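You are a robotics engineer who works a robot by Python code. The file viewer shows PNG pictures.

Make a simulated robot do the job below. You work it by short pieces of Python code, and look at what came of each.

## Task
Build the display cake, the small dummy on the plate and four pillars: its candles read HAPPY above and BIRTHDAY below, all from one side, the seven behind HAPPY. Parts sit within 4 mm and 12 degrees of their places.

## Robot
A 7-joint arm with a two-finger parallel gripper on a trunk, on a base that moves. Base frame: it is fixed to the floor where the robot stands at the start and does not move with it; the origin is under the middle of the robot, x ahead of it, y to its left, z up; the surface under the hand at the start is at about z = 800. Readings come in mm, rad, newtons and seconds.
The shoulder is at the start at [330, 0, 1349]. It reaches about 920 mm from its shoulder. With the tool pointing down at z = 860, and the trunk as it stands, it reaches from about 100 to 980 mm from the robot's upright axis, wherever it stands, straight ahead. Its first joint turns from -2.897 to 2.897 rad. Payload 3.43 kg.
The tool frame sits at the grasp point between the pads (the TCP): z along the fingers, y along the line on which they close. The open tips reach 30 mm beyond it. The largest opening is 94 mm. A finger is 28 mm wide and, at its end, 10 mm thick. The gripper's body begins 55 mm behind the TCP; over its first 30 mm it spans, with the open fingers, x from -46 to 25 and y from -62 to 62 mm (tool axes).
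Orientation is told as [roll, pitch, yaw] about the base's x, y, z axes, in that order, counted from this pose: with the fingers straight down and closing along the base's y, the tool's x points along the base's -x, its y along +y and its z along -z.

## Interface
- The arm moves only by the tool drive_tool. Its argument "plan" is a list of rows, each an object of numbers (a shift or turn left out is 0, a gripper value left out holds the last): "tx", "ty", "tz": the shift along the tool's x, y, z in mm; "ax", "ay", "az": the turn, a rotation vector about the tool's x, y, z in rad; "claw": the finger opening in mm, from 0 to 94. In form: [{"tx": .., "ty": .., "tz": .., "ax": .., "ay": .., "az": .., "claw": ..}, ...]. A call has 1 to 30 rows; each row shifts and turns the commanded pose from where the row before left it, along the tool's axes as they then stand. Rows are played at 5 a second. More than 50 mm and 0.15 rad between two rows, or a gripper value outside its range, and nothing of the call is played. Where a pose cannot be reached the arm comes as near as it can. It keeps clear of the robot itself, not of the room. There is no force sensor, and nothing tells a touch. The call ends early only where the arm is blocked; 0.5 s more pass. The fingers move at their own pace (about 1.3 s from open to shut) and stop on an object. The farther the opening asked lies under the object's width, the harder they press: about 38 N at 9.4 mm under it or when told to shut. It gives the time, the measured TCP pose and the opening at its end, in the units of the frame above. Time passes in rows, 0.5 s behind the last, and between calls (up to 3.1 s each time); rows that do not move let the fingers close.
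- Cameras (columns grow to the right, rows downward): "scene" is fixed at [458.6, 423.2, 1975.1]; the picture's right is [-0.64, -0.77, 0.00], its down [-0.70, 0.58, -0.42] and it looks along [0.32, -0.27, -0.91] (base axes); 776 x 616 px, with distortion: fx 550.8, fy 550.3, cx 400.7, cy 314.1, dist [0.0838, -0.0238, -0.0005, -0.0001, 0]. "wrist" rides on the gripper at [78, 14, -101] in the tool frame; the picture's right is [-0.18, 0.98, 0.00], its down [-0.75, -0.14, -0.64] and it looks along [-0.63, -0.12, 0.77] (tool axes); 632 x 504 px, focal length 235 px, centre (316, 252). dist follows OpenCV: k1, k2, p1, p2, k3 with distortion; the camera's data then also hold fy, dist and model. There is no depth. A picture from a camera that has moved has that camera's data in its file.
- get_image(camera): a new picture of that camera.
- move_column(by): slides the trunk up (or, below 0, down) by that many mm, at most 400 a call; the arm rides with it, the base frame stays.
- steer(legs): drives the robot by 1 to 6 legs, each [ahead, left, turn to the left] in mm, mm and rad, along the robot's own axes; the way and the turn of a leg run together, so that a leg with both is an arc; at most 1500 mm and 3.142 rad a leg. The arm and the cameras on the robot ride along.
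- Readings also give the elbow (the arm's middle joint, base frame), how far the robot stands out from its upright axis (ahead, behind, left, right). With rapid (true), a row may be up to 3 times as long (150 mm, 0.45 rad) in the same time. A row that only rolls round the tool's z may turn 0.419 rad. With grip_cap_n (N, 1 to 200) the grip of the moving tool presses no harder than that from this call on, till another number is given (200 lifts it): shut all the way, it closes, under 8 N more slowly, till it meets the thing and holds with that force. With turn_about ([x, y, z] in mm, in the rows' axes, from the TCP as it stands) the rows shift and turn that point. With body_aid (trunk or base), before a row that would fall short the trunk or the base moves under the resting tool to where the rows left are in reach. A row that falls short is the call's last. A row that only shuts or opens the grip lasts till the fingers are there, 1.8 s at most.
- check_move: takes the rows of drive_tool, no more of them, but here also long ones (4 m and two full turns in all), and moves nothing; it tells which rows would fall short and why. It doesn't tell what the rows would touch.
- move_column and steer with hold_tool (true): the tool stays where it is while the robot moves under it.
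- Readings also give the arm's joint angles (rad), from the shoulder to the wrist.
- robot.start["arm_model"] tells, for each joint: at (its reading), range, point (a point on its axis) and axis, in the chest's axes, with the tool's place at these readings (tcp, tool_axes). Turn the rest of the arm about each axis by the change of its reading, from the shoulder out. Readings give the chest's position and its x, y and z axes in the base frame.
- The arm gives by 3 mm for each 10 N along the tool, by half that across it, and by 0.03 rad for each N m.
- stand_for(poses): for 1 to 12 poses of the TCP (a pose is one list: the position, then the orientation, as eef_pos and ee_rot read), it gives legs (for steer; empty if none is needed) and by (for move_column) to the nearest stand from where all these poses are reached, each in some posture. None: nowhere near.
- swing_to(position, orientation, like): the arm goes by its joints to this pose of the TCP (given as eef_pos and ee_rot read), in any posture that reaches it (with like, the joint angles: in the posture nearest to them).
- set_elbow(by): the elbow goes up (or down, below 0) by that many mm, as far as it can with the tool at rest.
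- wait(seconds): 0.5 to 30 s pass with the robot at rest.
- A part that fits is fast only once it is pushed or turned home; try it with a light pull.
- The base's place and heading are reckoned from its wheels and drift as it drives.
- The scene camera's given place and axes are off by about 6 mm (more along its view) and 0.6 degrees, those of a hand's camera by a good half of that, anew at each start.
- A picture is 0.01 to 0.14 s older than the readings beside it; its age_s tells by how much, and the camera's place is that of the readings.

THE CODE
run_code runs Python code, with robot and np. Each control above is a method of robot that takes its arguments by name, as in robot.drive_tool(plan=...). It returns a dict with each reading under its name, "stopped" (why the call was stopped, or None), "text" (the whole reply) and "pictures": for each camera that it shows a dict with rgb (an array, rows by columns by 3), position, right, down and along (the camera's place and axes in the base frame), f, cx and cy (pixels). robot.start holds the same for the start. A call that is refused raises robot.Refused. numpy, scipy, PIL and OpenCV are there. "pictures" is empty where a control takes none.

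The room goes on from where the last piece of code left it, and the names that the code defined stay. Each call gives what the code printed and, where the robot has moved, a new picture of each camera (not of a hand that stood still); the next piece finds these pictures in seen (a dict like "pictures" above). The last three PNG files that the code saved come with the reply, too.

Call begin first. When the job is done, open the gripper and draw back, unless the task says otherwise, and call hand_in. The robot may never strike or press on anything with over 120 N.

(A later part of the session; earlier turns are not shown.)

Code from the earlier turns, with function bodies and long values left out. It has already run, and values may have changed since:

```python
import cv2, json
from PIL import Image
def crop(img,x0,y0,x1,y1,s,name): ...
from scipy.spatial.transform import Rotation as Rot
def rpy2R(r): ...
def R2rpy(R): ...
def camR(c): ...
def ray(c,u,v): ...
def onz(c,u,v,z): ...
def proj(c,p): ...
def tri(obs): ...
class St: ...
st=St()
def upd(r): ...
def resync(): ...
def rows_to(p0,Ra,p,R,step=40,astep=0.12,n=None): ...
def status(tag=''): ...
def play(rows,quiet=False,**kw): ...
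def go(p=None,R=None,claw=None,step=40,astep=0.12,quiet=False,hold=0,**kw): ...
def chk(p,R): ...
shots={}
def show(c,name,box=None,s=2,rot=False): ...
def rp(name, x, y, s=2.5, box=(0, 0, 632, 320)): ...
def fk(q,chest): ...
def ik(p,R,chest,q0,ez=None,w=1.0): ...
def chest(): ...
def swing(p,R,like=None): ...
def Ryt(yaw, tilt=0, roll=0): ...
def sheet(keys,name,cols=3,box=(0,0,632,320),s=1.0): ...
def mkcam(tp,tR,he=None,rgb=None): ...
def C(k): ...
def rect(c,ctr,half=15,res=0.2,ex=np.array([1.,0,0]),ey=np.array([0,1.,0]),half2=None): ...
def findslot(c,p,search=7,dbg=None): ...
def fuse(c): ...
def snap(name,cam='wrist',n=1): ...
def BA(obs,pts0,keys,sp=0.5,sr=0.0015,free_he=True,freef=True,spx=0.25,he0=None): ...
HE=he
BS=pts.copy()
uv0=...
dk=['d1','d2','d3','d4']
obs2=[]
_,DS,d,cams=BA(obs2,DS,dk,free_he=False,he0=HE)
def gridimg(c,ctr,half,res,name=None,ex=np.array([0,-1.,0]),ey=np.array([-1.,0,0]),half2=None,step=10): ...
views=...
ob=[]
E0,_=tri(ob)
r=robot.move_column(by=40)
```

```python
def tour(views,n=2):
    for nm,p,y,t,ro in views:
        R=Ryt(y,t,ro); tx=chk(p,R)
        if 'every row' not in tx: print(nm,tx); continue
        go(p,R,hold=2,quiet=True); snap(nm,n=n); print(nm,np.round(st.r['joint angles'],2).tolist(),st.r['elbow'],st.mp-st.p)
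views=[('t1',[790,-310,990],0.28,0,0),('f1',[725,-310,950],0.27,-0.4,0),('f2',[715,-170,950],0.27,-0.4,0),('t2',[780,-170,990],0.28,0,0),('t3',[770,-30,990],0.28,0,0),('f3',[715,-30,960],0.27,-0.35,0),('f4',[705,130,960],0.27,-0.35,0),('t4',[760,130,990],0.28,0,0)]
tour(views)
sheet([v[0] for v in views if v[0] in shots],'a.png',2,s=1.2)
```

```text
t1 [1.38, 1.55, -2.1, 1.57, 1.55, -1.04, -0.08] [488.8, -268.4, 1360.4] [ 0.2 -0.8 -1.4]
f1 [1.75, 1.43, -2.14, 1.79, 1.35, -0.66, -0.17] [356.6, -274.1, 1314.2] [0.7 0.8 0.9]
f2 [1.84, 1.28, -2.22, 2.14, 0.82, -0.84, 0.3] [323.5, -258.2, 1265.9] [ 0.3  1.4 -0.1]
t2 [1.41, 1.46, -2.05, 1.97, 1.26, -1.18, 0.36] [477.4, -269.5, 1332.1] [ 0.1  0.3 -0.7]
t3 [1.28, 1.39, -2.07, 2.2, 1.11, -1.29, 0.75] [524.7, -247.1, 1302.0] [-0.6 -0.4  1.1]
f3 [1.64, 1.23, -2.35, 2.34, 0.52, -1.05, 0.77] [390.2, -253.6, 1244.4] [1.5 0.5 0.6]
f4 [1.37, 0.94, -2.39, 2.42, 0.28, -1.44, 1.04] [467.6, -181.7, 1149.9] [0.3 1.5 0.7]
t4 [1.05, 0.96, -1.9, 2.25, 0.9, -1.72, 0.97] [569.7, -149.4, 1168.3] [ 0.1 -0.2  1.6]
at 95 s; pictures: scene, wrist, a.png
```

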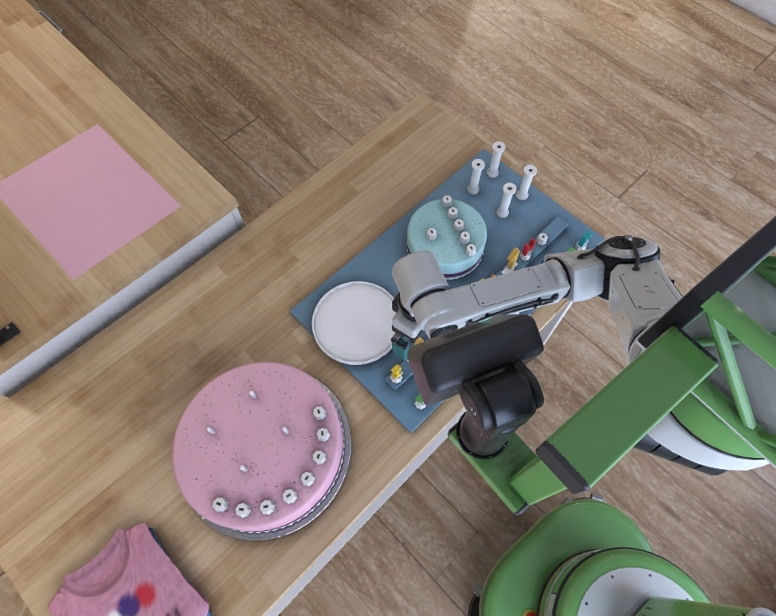

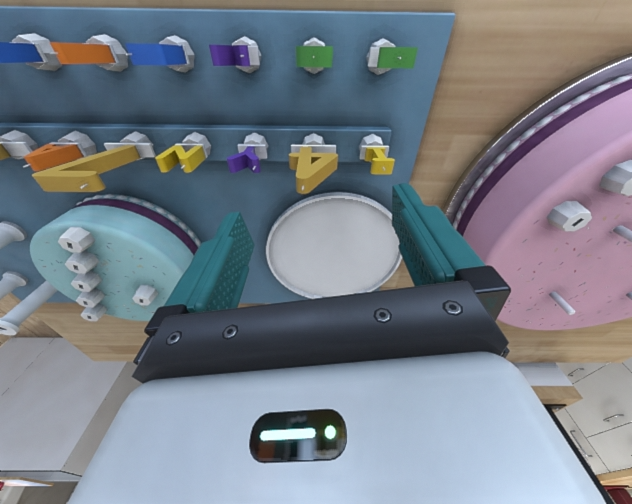

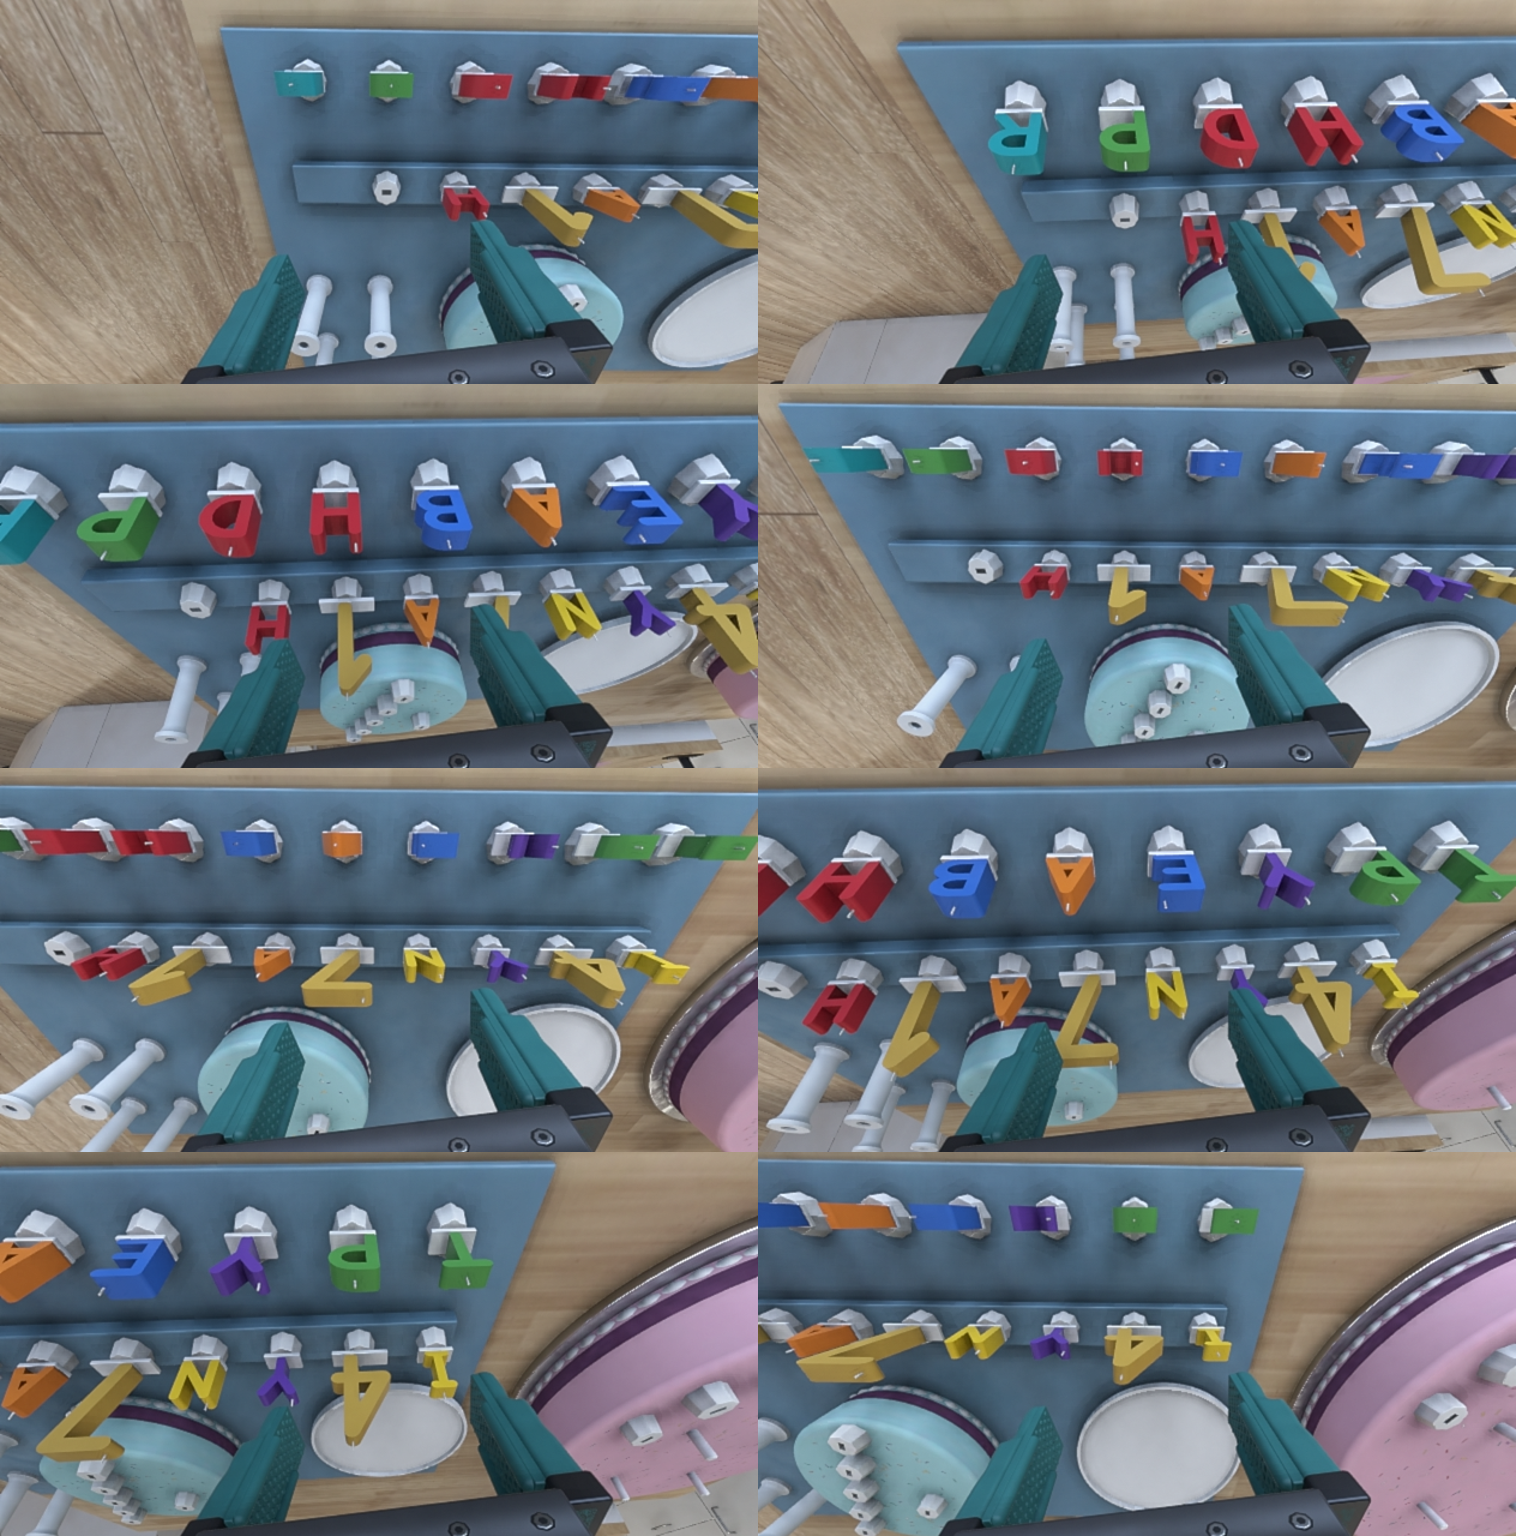

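```python
def sp_(k,x,y,col,row): return (C(k),(x-col*758+0.5)/1.2-0.5,(y-row*384+0.5)/1.2-0.5)
W={}
W['P1']=tri([sp_('t1',391,86,0,0),sp_('f1',1126,168,1,0),sp_('f2',102,559,0,1)])
W['B']=tri([sp_('t2',1221,464,1,1),sp_('f2',450,548,0,1),sp_('f3',952,916,1,2)])
W['A']=tri([sp_('t3',335,845,0,2),sp_('f3',1067,910,1,2),sp_('f2',550,545,0,1)])
W['P2']=tri([sp_('t4',1137,1221,1,3),sp_('f4',356,1289,0,3)])
W['T']=tri([sp_('t4',1239,1222,1,3),sp_('f4',472,1286,0,3)])
for k,v in W.items(): print(k,v)
ob=[]
for k in ('t1','t2','f1','f2','t3'):
    f=findslot(C(k),[793,-304,840],7); 
    if f: print(k,f['p'],f['ang']); ob.append((C(k),*f['uv']))
E0,_=tri(ob);print(E0,_)
a=np.arctan2(*(W['P2'][0]-W['P1'][0])[1::-1]);print(a,np.linalg.norm(W['P2'][0]-W['P1'][0])/7)
U=np.array([np.cos(a),np.sin(a),0]);N=np.array([U[1],-U[0],0]) # U along row to the left, N away from the robot
F0=W['P1'][0].copy()
ims=[]
for k,s in (('f1',30),('f2',150),('f3',270),('f4',420)):
    ctr=F0+U*s-N*7; ctr[2]=840
    ims.append(gridimg(C(k),ctr,100,0.125,ex=-U,ey=np.array([0,0,-1.]),half2=40))
Image.fromarray(np.vstack(ims[:2])).save('a.png');Image.fromarray(np.vstack(ims[2:])).save('b.png')
```

```text
P1 (array([ 717.8, -311. ,  872.5]), [array([-0.2,  0.2]), array([ 0.3, -0.1]), array([-0.3, -0.1])])
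B (array([ 702.4, -125.6,  873.4]), [array([1.9, 1. ]), array([-1.7,  1.2]), array([-1.5, -2.4])])
A (array([697.2, -65. , 872. ]), [array([-0.4,  2.2]), array([-0.9, -1.5]), array([ 1.7, -0.4])])
P2 (array([680.8, 122.3, 874.2]), [array([-0.1, -0. ]), array([ 0.1, -0. ])])
T (array([675.2, 183.6, 875.3]), [array([ 1.9, -0.4]), array([-2. ,  0.2])])
t1 [ 791.8 -304.7  840. ] 1.6596400817782508
t2 [ 792.1 -304.8  840. ] 1.6621350021272976
f1 [ 792.1 -305.3  840. ] 1.632164881603808
f2 [ 791.1 -303.9  840. ] 1.6727629003877595
t3 [ 791.8 -305.7  840. ] 1.658342465274352
[ 791.9 -304.9  839.9] [array([-0.2,  0. ]), array([-0.2, -0.3]), array([ 0.4, -0.2]), array([-0.7,  0.5]), array([0.9, 0.1])]
1.6559628639372421 62.12124956413755
at 95 s; pictures: a.png, b.png
```

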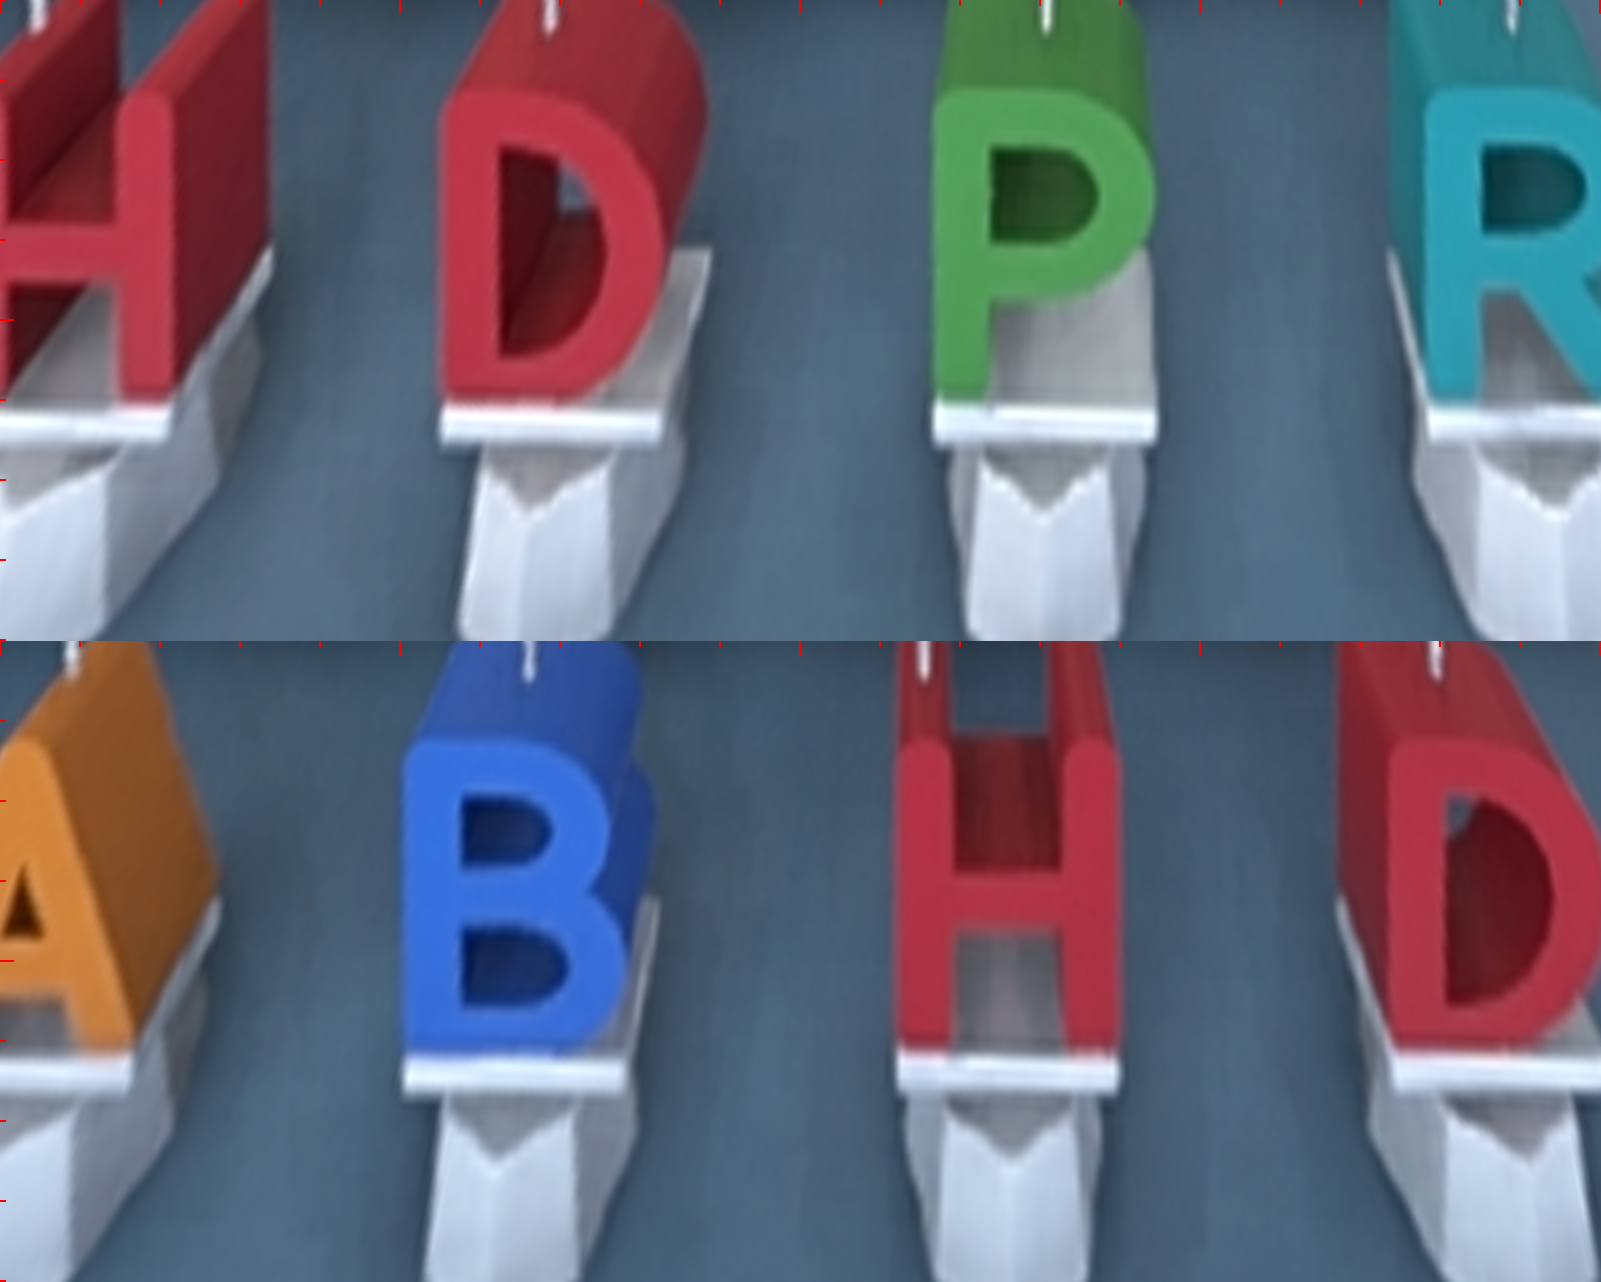

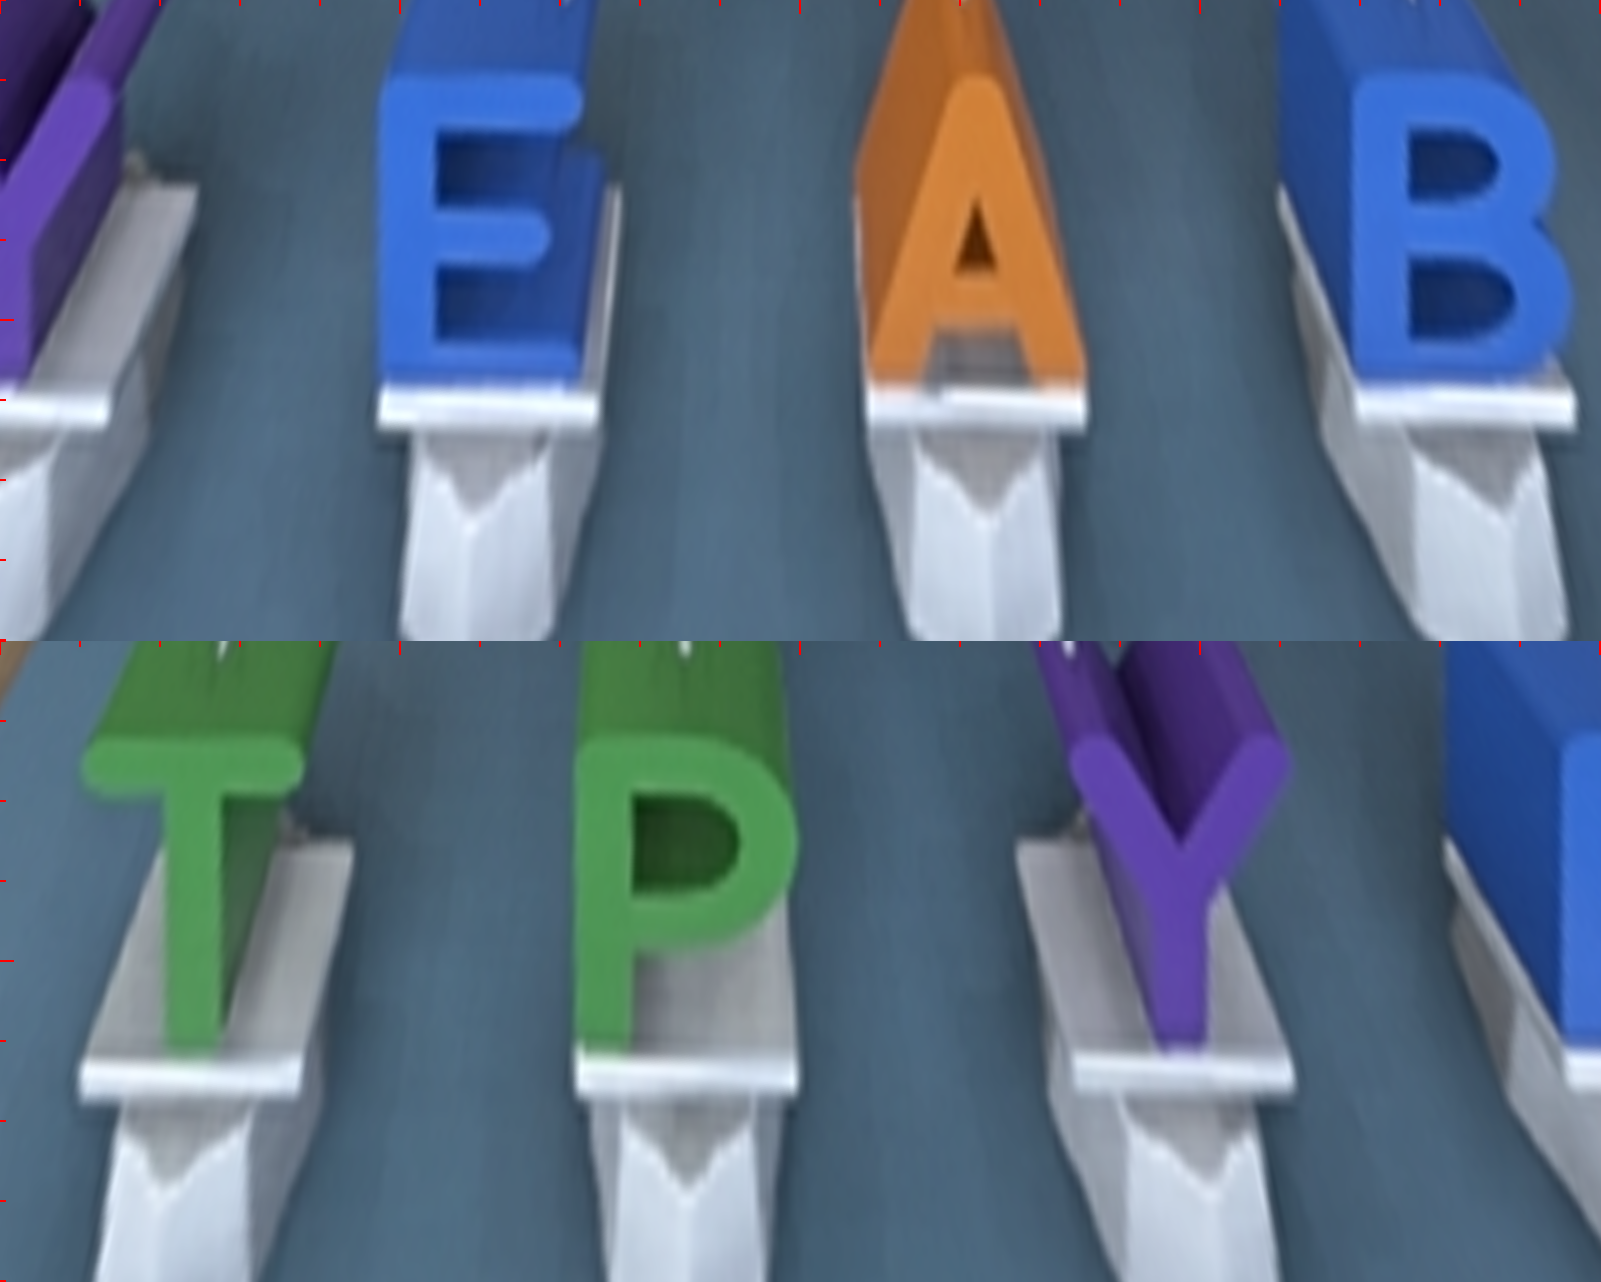

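```python
F0=np.array([717.8,-311.0,825.5])-0.2*U; 
def front(i): return F0+U*62*i
def back(i): return E0+U*62*i
go([790,250,1020],Ryt(0.6),quiet=True)
r=robot.set_elbow(by=120);upd(r);print(r['elbow'],r['joint angles'])
views=[('c1',[745,430,990],2.4,0,0),('c2',[720,500,990],1.5,0,0),('c3',[745,580,990],0.7,0,0),('c4',[740,500,1000],0.2,-0.2,0)]
tour(views)
ck=[v[0] for v in views]
BS1=BS.copy()
def collect(keys,Pts,search=6):
    o=[]
    for k in keys:
        for j,p in enumerate(Pts):
            f=findslot(C(k),p,search)
            if f: o.append((k,j,f['uv']))
    return o
o=collect(ck,BS1);print(len(o))
_,BS,d,cams=BA(o,BS1,ck,free_he=False,he0=HE);print(BS-BS1,d)
for k,c in zip(ck,cams): print(k,c['tp']-shots[k]['cp'],1000*Rot.from_matrix(c['tR']@shots[k]['cR'].T).as_rotvec())
```

```text
[712.9, -76.1, 1307.5] [0.564, 1.375, -1.951, 2.128, 1.194, -1.361, 1.045]
c1 [0.03, 1.44, -2.02, 1.87, 1.3, -1.19, -0.48] [758.0, 114.5, 1331.0] [-0.2  1.  -0.5]
c2 [-0.14, 1.34, -1.9, 1.73, 1.28, -1.3, 0.44] [744.4, 174.1, 1296.2] [0.6 1.5 0.2]
c3 [-0.36, 1.29, -1.75, 1.35, 1.32, -1.34, 1.06] [708.2, 246.9, 1279.9] [1.6 1.6 1.5]
c4 [-0.09, 1.25, -1.85, 1.79, 0.99, -1.42, 1.8] [733.7, 153.7, 1265.7] [1.3 0.7 1.7]
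24
rms px 0.051 he [0.0, -0.0, -0.0, 0.0, -0.0, -0.0, -0.0, 0.0, 0.0] sd [0.0, 0.0, 0.0, 0.0, 0.0, 0.0, 0.0, 0.0, 0.0, 0.53, 0.73, 1.0]
[[ 0.4  0.5 -1.5]
 [ 0.2  0.3 -1.4]
 [ 0.1  0.2 -1.4]
 [-0.  -0.1 -1.3]
 [ 0.  -0.3 -1.2]
 [ 0.1 -0.5 -0.9]
 [ 0.2 -0.5 -0.7]
 [ 0.1 -0.4 -0.5]] [[ 0.7  0.4  0.1  0.3 -0.4 -0.8]
 [-0.2  0.2  0.2  0.2  0.2  0.1]
 [-0.2 -0.3  0.2 -0.3  0.2  0.3]
 [-0.2 -0.4 -0.7 -0.5 -0.  -0.2]]
c1 [ 0.1  1.  -0.4] [-0.4 -0.9 -4. ]
c2 [0.3 1.1 0.6] [-4.1 -1.6 -2.5]
c3 [0.5 0.8 1. ] [ 0.3 -0.   1.8]
c4 [ 0.6 -0.   0.9] [ 4.1 -0.7 -1.4]
at 106 s; pictures: scene, wrist
```

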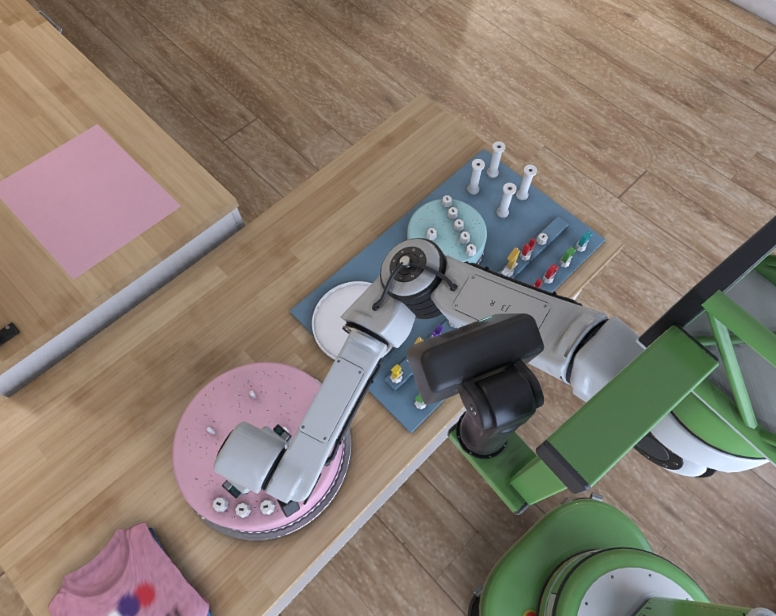

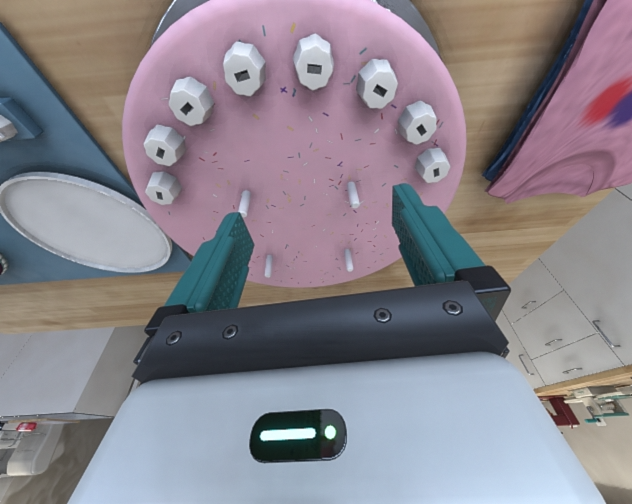

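```python
BS=BS1+np.array([0.15,-0.1,0]);BS[:,2]=912.3
YAWR=a
def up(p,z): return np.array([p[0],p[1],z])
go([790,250,1030],Ryt(1.2),claw=40,quiet=True)
go([770,-60,1010],Ryt(YAWR),quiet=True)
go(up(front(3),990),quiet=True)
go(up(front(3),915),hold=2);print(st.r['elbow'])
c=snap('h',n=2)
def overlay(c,pts,name,box,s,col=(255,0,255)):
    x0,y0,x1,y1=box
    im=np.array(Image.fromarray(c['rgb'][y0:y1,x0:x1]).resize((int((x1-x0)*s),int((y1-y0)*s)),Image.BICUBIC))
    for poly in pts:
        uv=np.atleast_2d(proj(c,np.array(poly))); uv=((uv-[x0,y0]+0.5)*s-0.5)
        if len(uv)==1: cv2.circle(im,tuple(np.round(uv[0]*16).astype(int).tolist()),32,col,-1,cv2.LINE_AA,4)
        else: cv2.polylines(im,[np.round(uv*16).astype(np.int32)],True,col,1,cv2.LINE_AA,4)
    if name: Image.fromarray(im).save(name)
    return im
def rectpoly(p,u,n,a,b,dz=0): return [p+u*a*i+n*b*j+[0,0,dz] for i,j in((1,1),(1,-1),(-1,-1),(-1,1))]
overlay(C(c),[rectpoly(front(i),U,N,14,7,dz) for i in (2,3) for dz in (4.5,44)],'a.png',(230,30,410,260),5);
```

```text
t 112.8 pos [700.6, -123.8, 915.2] rot [0.001, -0.001, 1.652] w 40.5 err [-1.4  2.1  0.2] [ 1.  1. -4.] q [1.47, 1.41, -2.34, 2.1, 0.98, -1.03, -0.79] 
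[451.1, -269.2, 1308.3]
at 113 s; pictures: scene, wrist, a.png
```

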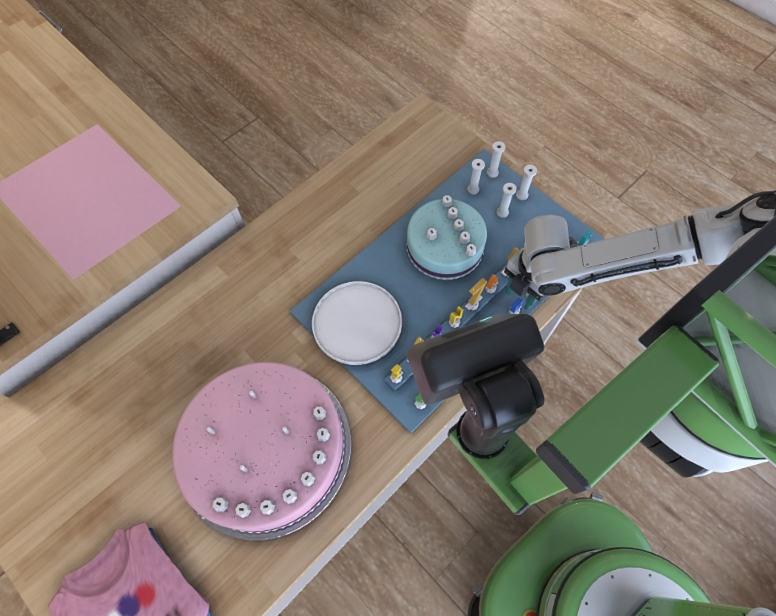

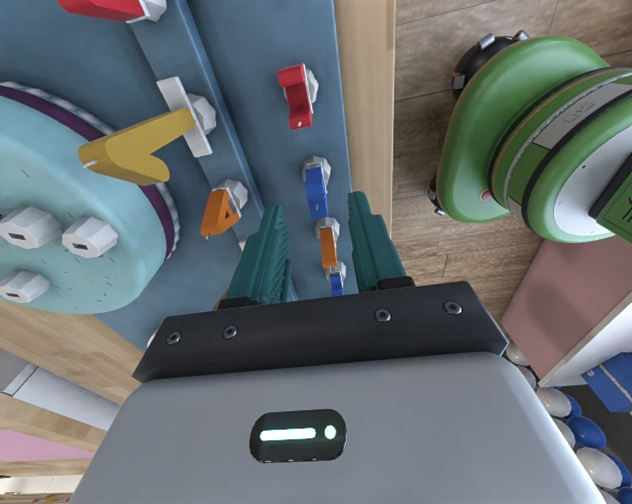

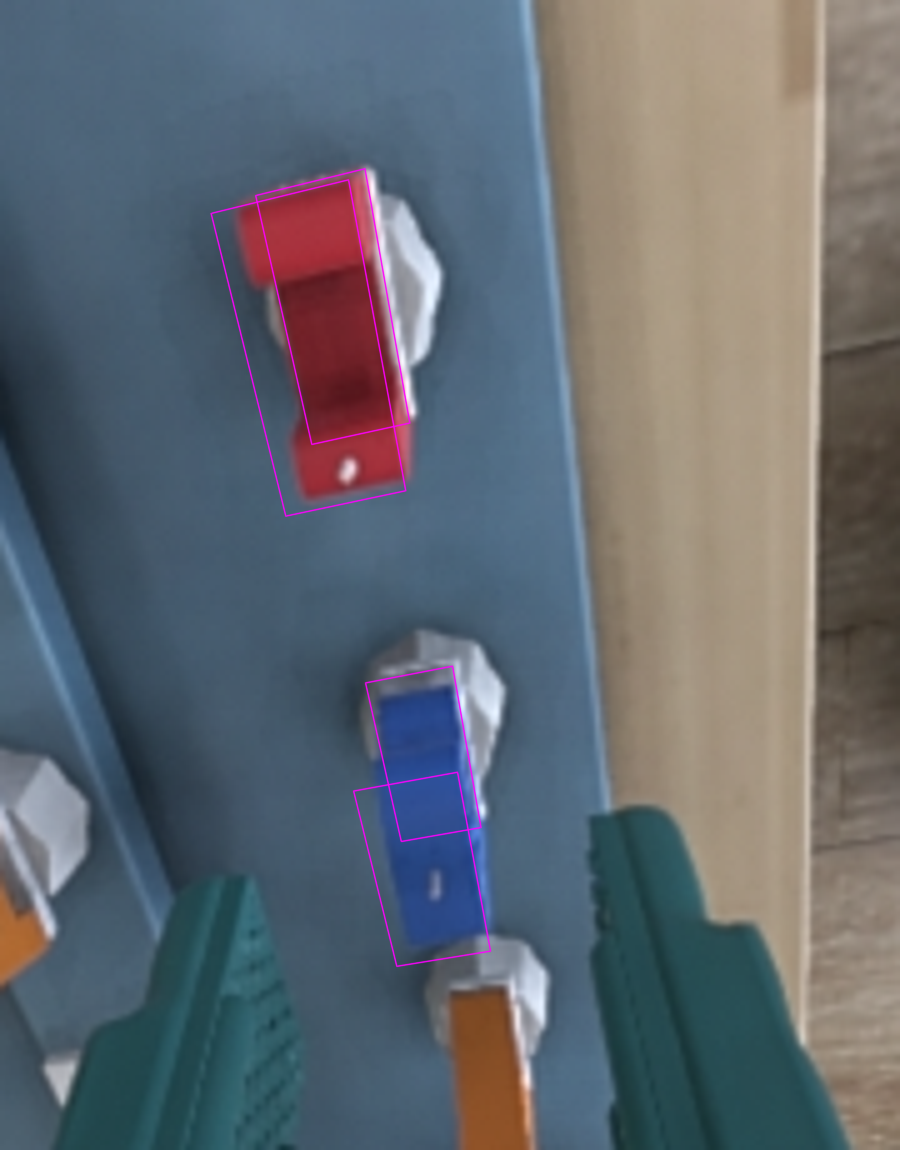

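```python
go(up(front(3),871),step=20,hold=2)
c=snap('B_pre',n=2)
def grip(w,cap=None,hold=1,quiet=False):
    kw={} if cap is None else dict(grip_cap_n=cap)
    return play([dict(claw=float(w))]+[dict(tx=0.0) for _ in range(hold)],quiet,**kw)
grip(0,20,hold=3)
c2=snap('B_g',n=2)
def T2W(c,pts): return [c['tp']+c['tR']@np.array(p,float) for p in pts]
def tbox(c,a,b,z,x0=0,y0=0): return T2W(c,[(x0+a*i,y0+b*j,z) for i,j in((1,1),(1,-1),(-1,-1),(-1,1))])
box=(260,130,370,290)
Image.fromarray(np.hstack([overlay(C(k),[tbox(C(k),14,6,41),tbox(C(k),14,6,1.5)],None,box,7) for k in (c,c2)])).save('a.png')
```

```text
t 113.9 pos [701.3, -125.2, 872.4] rot [0.001, 0.0, 1.652] w 40.5 err [-0.7  0.7  1.4] [-0.  1. -4.] q [1.48, 1.29, -2.35, 1.99, 0.91, -1.04, -0.85] 
 t 116.5 pos [702.7, -125.0, 872.4] rot [0.002, -0.004, 1.659] w 11.9 err [0.7 0.9 1.4] [4. 2. 3.] q [1.48, 1.29, -2.35, 1.99, 0.92, -1.04, -0.85]
at 117 s; pictures: scene, wrist, a.png
```

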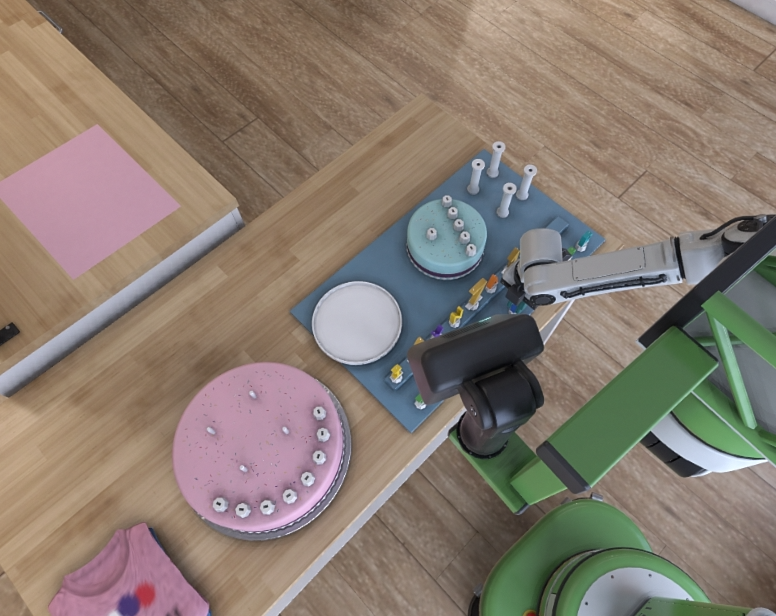

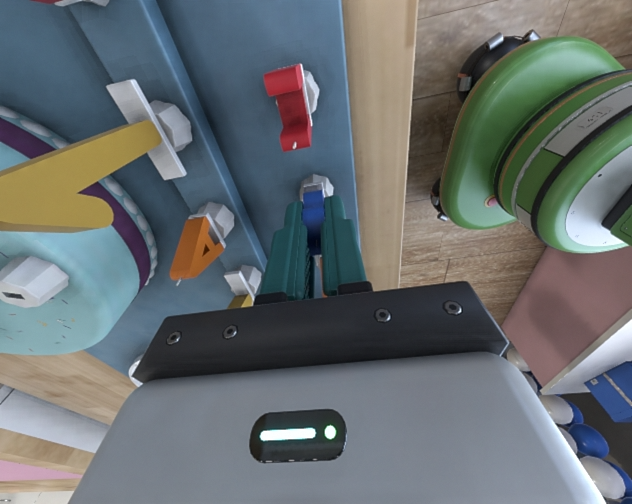

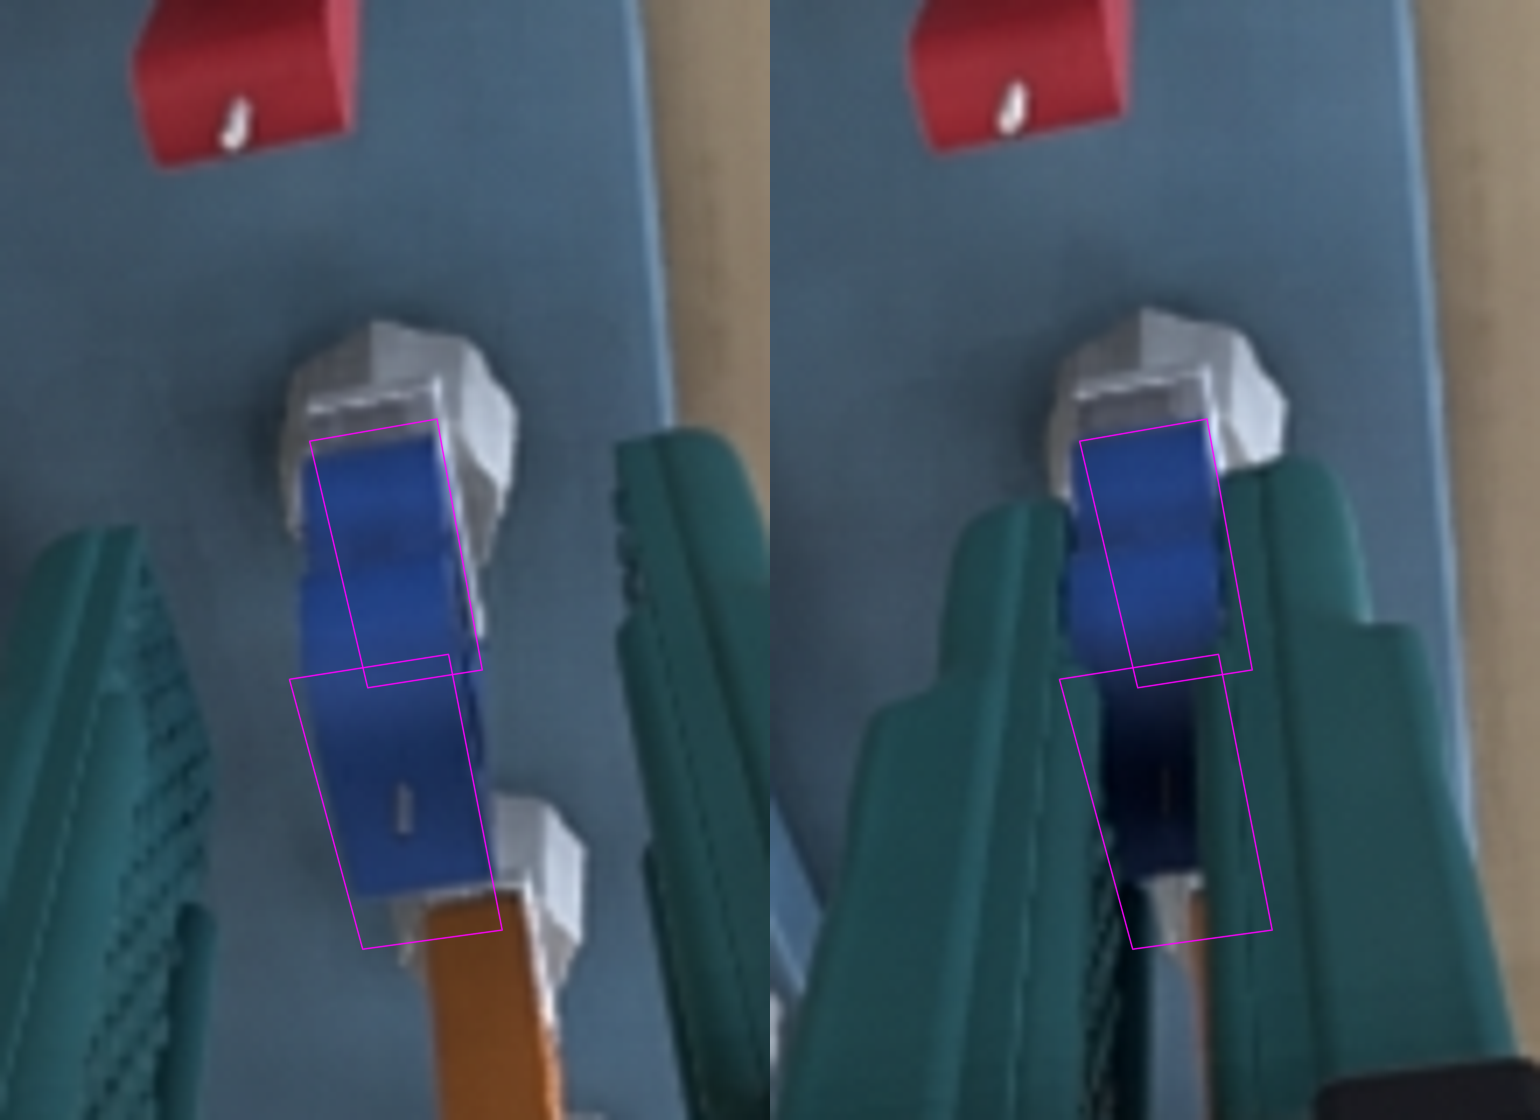

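```python
cs=[]
for z in (879,891,905,925):
    go(up(front(3),z),step=5,hold=1); cs.append(snap('B_l%d'%z,n=2))
box=(285,130,345,230)
Image.fromarray(np.hstack([overlay(C(k),[],None,box,6.5) for k in cs])).save('a.png')
f=findslot(C(cs[-1]),front(3),5);print(f,front(3))
```

```text
t 117.5 pos [701.9, -124.3, 878.2] rot [0.001, -0.005, 1.657] w 11.9 err [-0.1  1.6 -0.8] [5. 1. 1.] q [1.49, 1.3, -2.34, 2.01, 0.92, -1.05, -0.85] 
 t 118.6 pos [701.1, -125.2, 892.4] rot [0.001, -0.004, 1.657] w 11.9 err [-0.9  0.7  1.4] [4. 1. 1.] q [1.49, 1.33, -2.33, 2.04, 0.94, -1.06, -0.85] 
 t 119.5 pos [702.4, -125.2, 905.7] rot [0.002, -0.004, 1.657] w 11.9 err [0.4 0.7 0.7] [4. 2. 1.] q [1.5, 1.35, -2.31, 2.07, 0.96, -1.08, -0.84] 
 t 120.7 pos [701.4, -124.7, 924.2] rot [0.002, -0.004, 1.657] w 11.9 err [-0.6  1.2 -0.8] [4. 2. 1.] q [1.51, 1.39, -2.29, 2.12, 0.99, -1.1, -0.84] 
{'p': array([ 701.1, -127.8,  825.5]), 'uv': array([315.9, 173.3]), 'ang': np.float64(1.6588708903311156), 'L': np.float64(8.13654389182915), 'W': np.float64(4.354735650290422), 'area': np.float64(33.97789196310935)} [ 702.  -125.9  825.5]
at 121 s; pictures: scene, wrist, a.png
```

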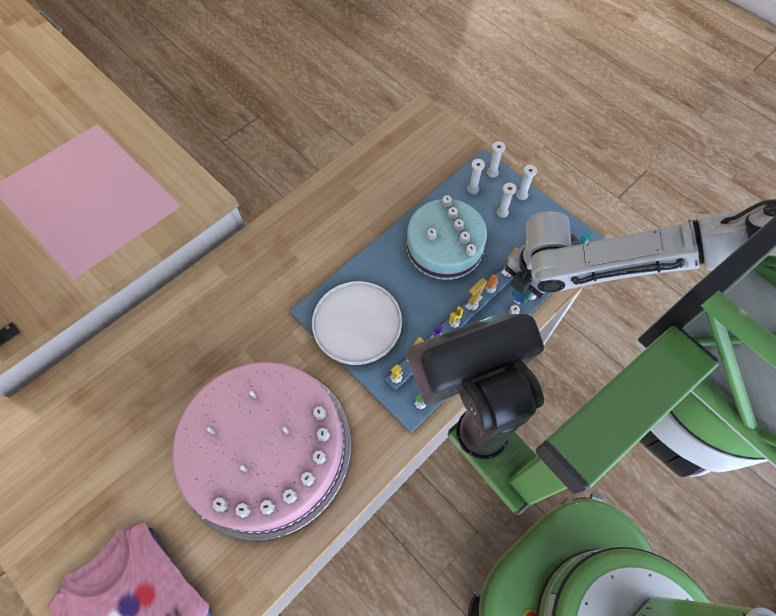

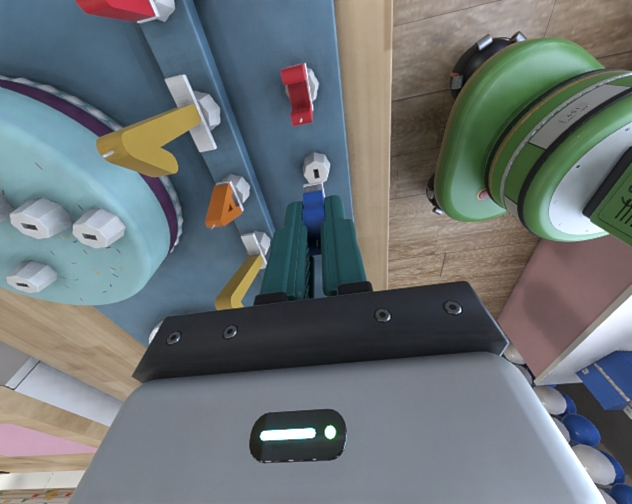

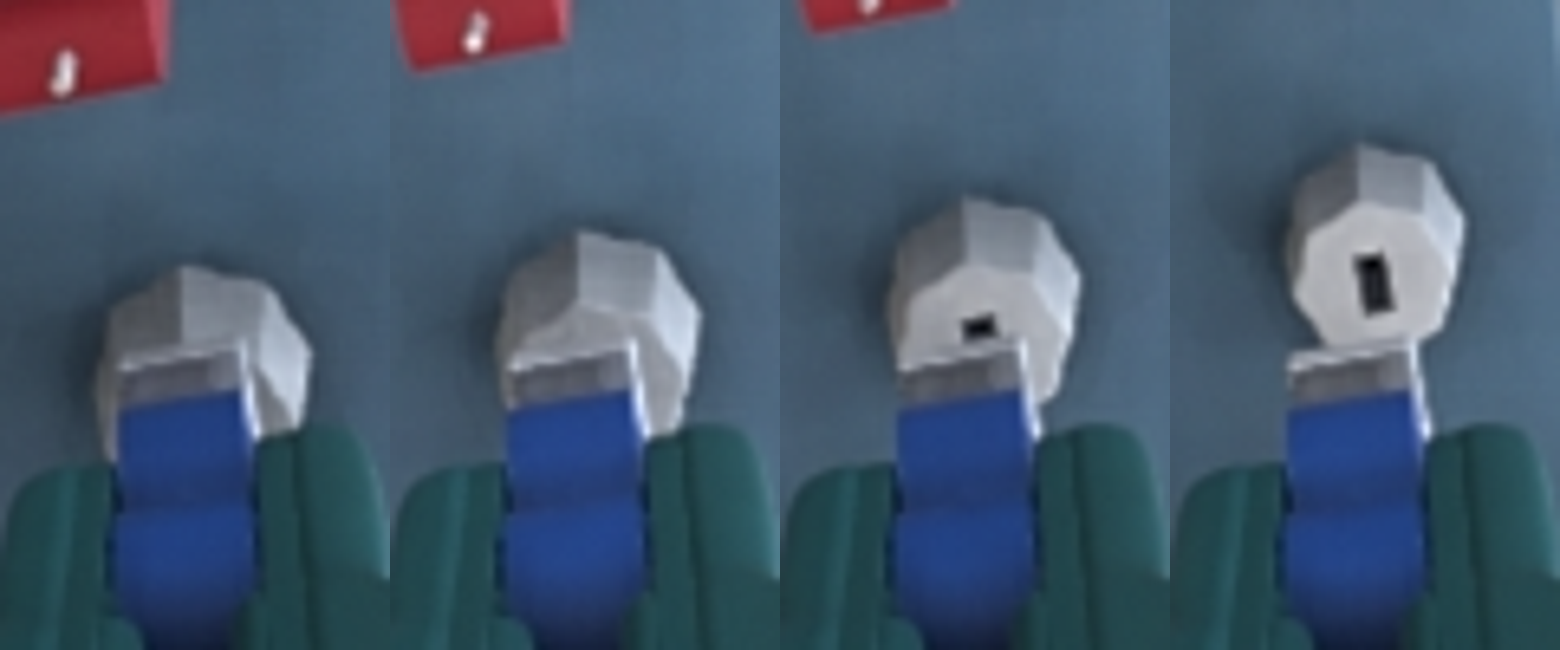

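```python
def toolcam(c): return mkcam(np.zeros(3),np.eye(3),rgb=c['rgb'])
def zbest(c): return 0.5*c['cp'][2]+0.5*c['ap'][2]
for k in ('B_g','B_l879','B_l891','B_l905','B_l925'): 
    c=shots[k];print(k,c['ap']-c['cp'],1000*Rot.from_matrix(c['aR']@c['cR'].T).as_rotvec())
c=shots['B_l925'];cc=C(c)
f=findslot(cc,front(3),5)
pw=f['p']+[0,0,54]; print('tab in tool',np.round(cc['tR'].T@(pw-cc['tp']),2).tolist())
ims=[]
for k in ('B_g','B_l905','B_l925'):
    ims.append(gridimg(toolcam(shots[k]),[10,0,41.5],15,0.06,ex=np.array([0,1.,0]),ey=np.array([-1.,0,0]),step=5))
Image.fromarray(np.hstack(ims)).save('a.png')
```

```text
B_g [-0.1  1.4  1.5] [3.5 2.4 2.8]
B_l879 [-0.8  1.2 -0.4] [4.5 1.4 1.5]
B_l891 [-1.1  0.9  0.8] [3.6 1.5 1.9]
B_l905 [-0.6  1.2  0.7] [3.5 1.9 1.7]
B_l925 [-0.8  0.7 -1.3] [3.2 1.9 1.4]
tab in tool [2.76, 0.22, 44.19]
at 121 s; pictures: a.png
```

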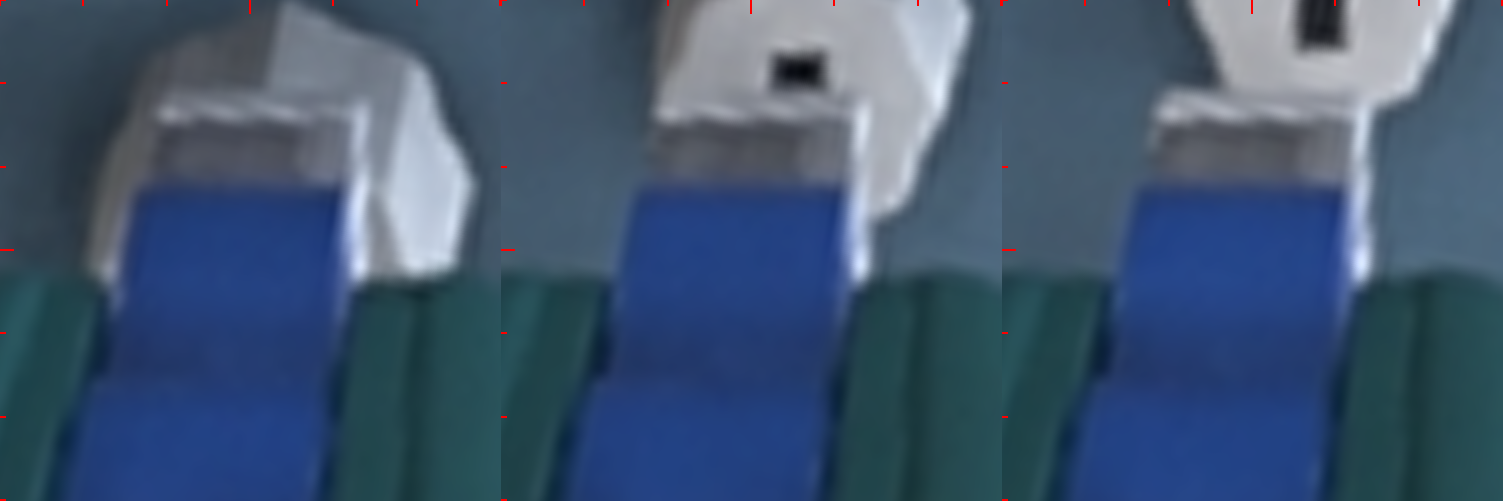

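```python
ims=[]
for k in ('B_pre','B_g','B_l879','B_l891','B_l905','B_l925'):
    c=shots[k];cc=mkcam(c['cp'],c['aR'],rgb=c['rgb'])
    ims.append(np.vstack([gridimg(cc,up(front(3),z),20,0.15,ex=-N,ey=U,step=5) for z in (805.5,825.5)]+[gridimg(cc,up(front(2),870),20,0.15,ex=-N,ey=U,step=5)]))
Image.fromarray(np.hstack(ims)).save('a.png')
```

```text
at 121 s; pictures: a.png
```

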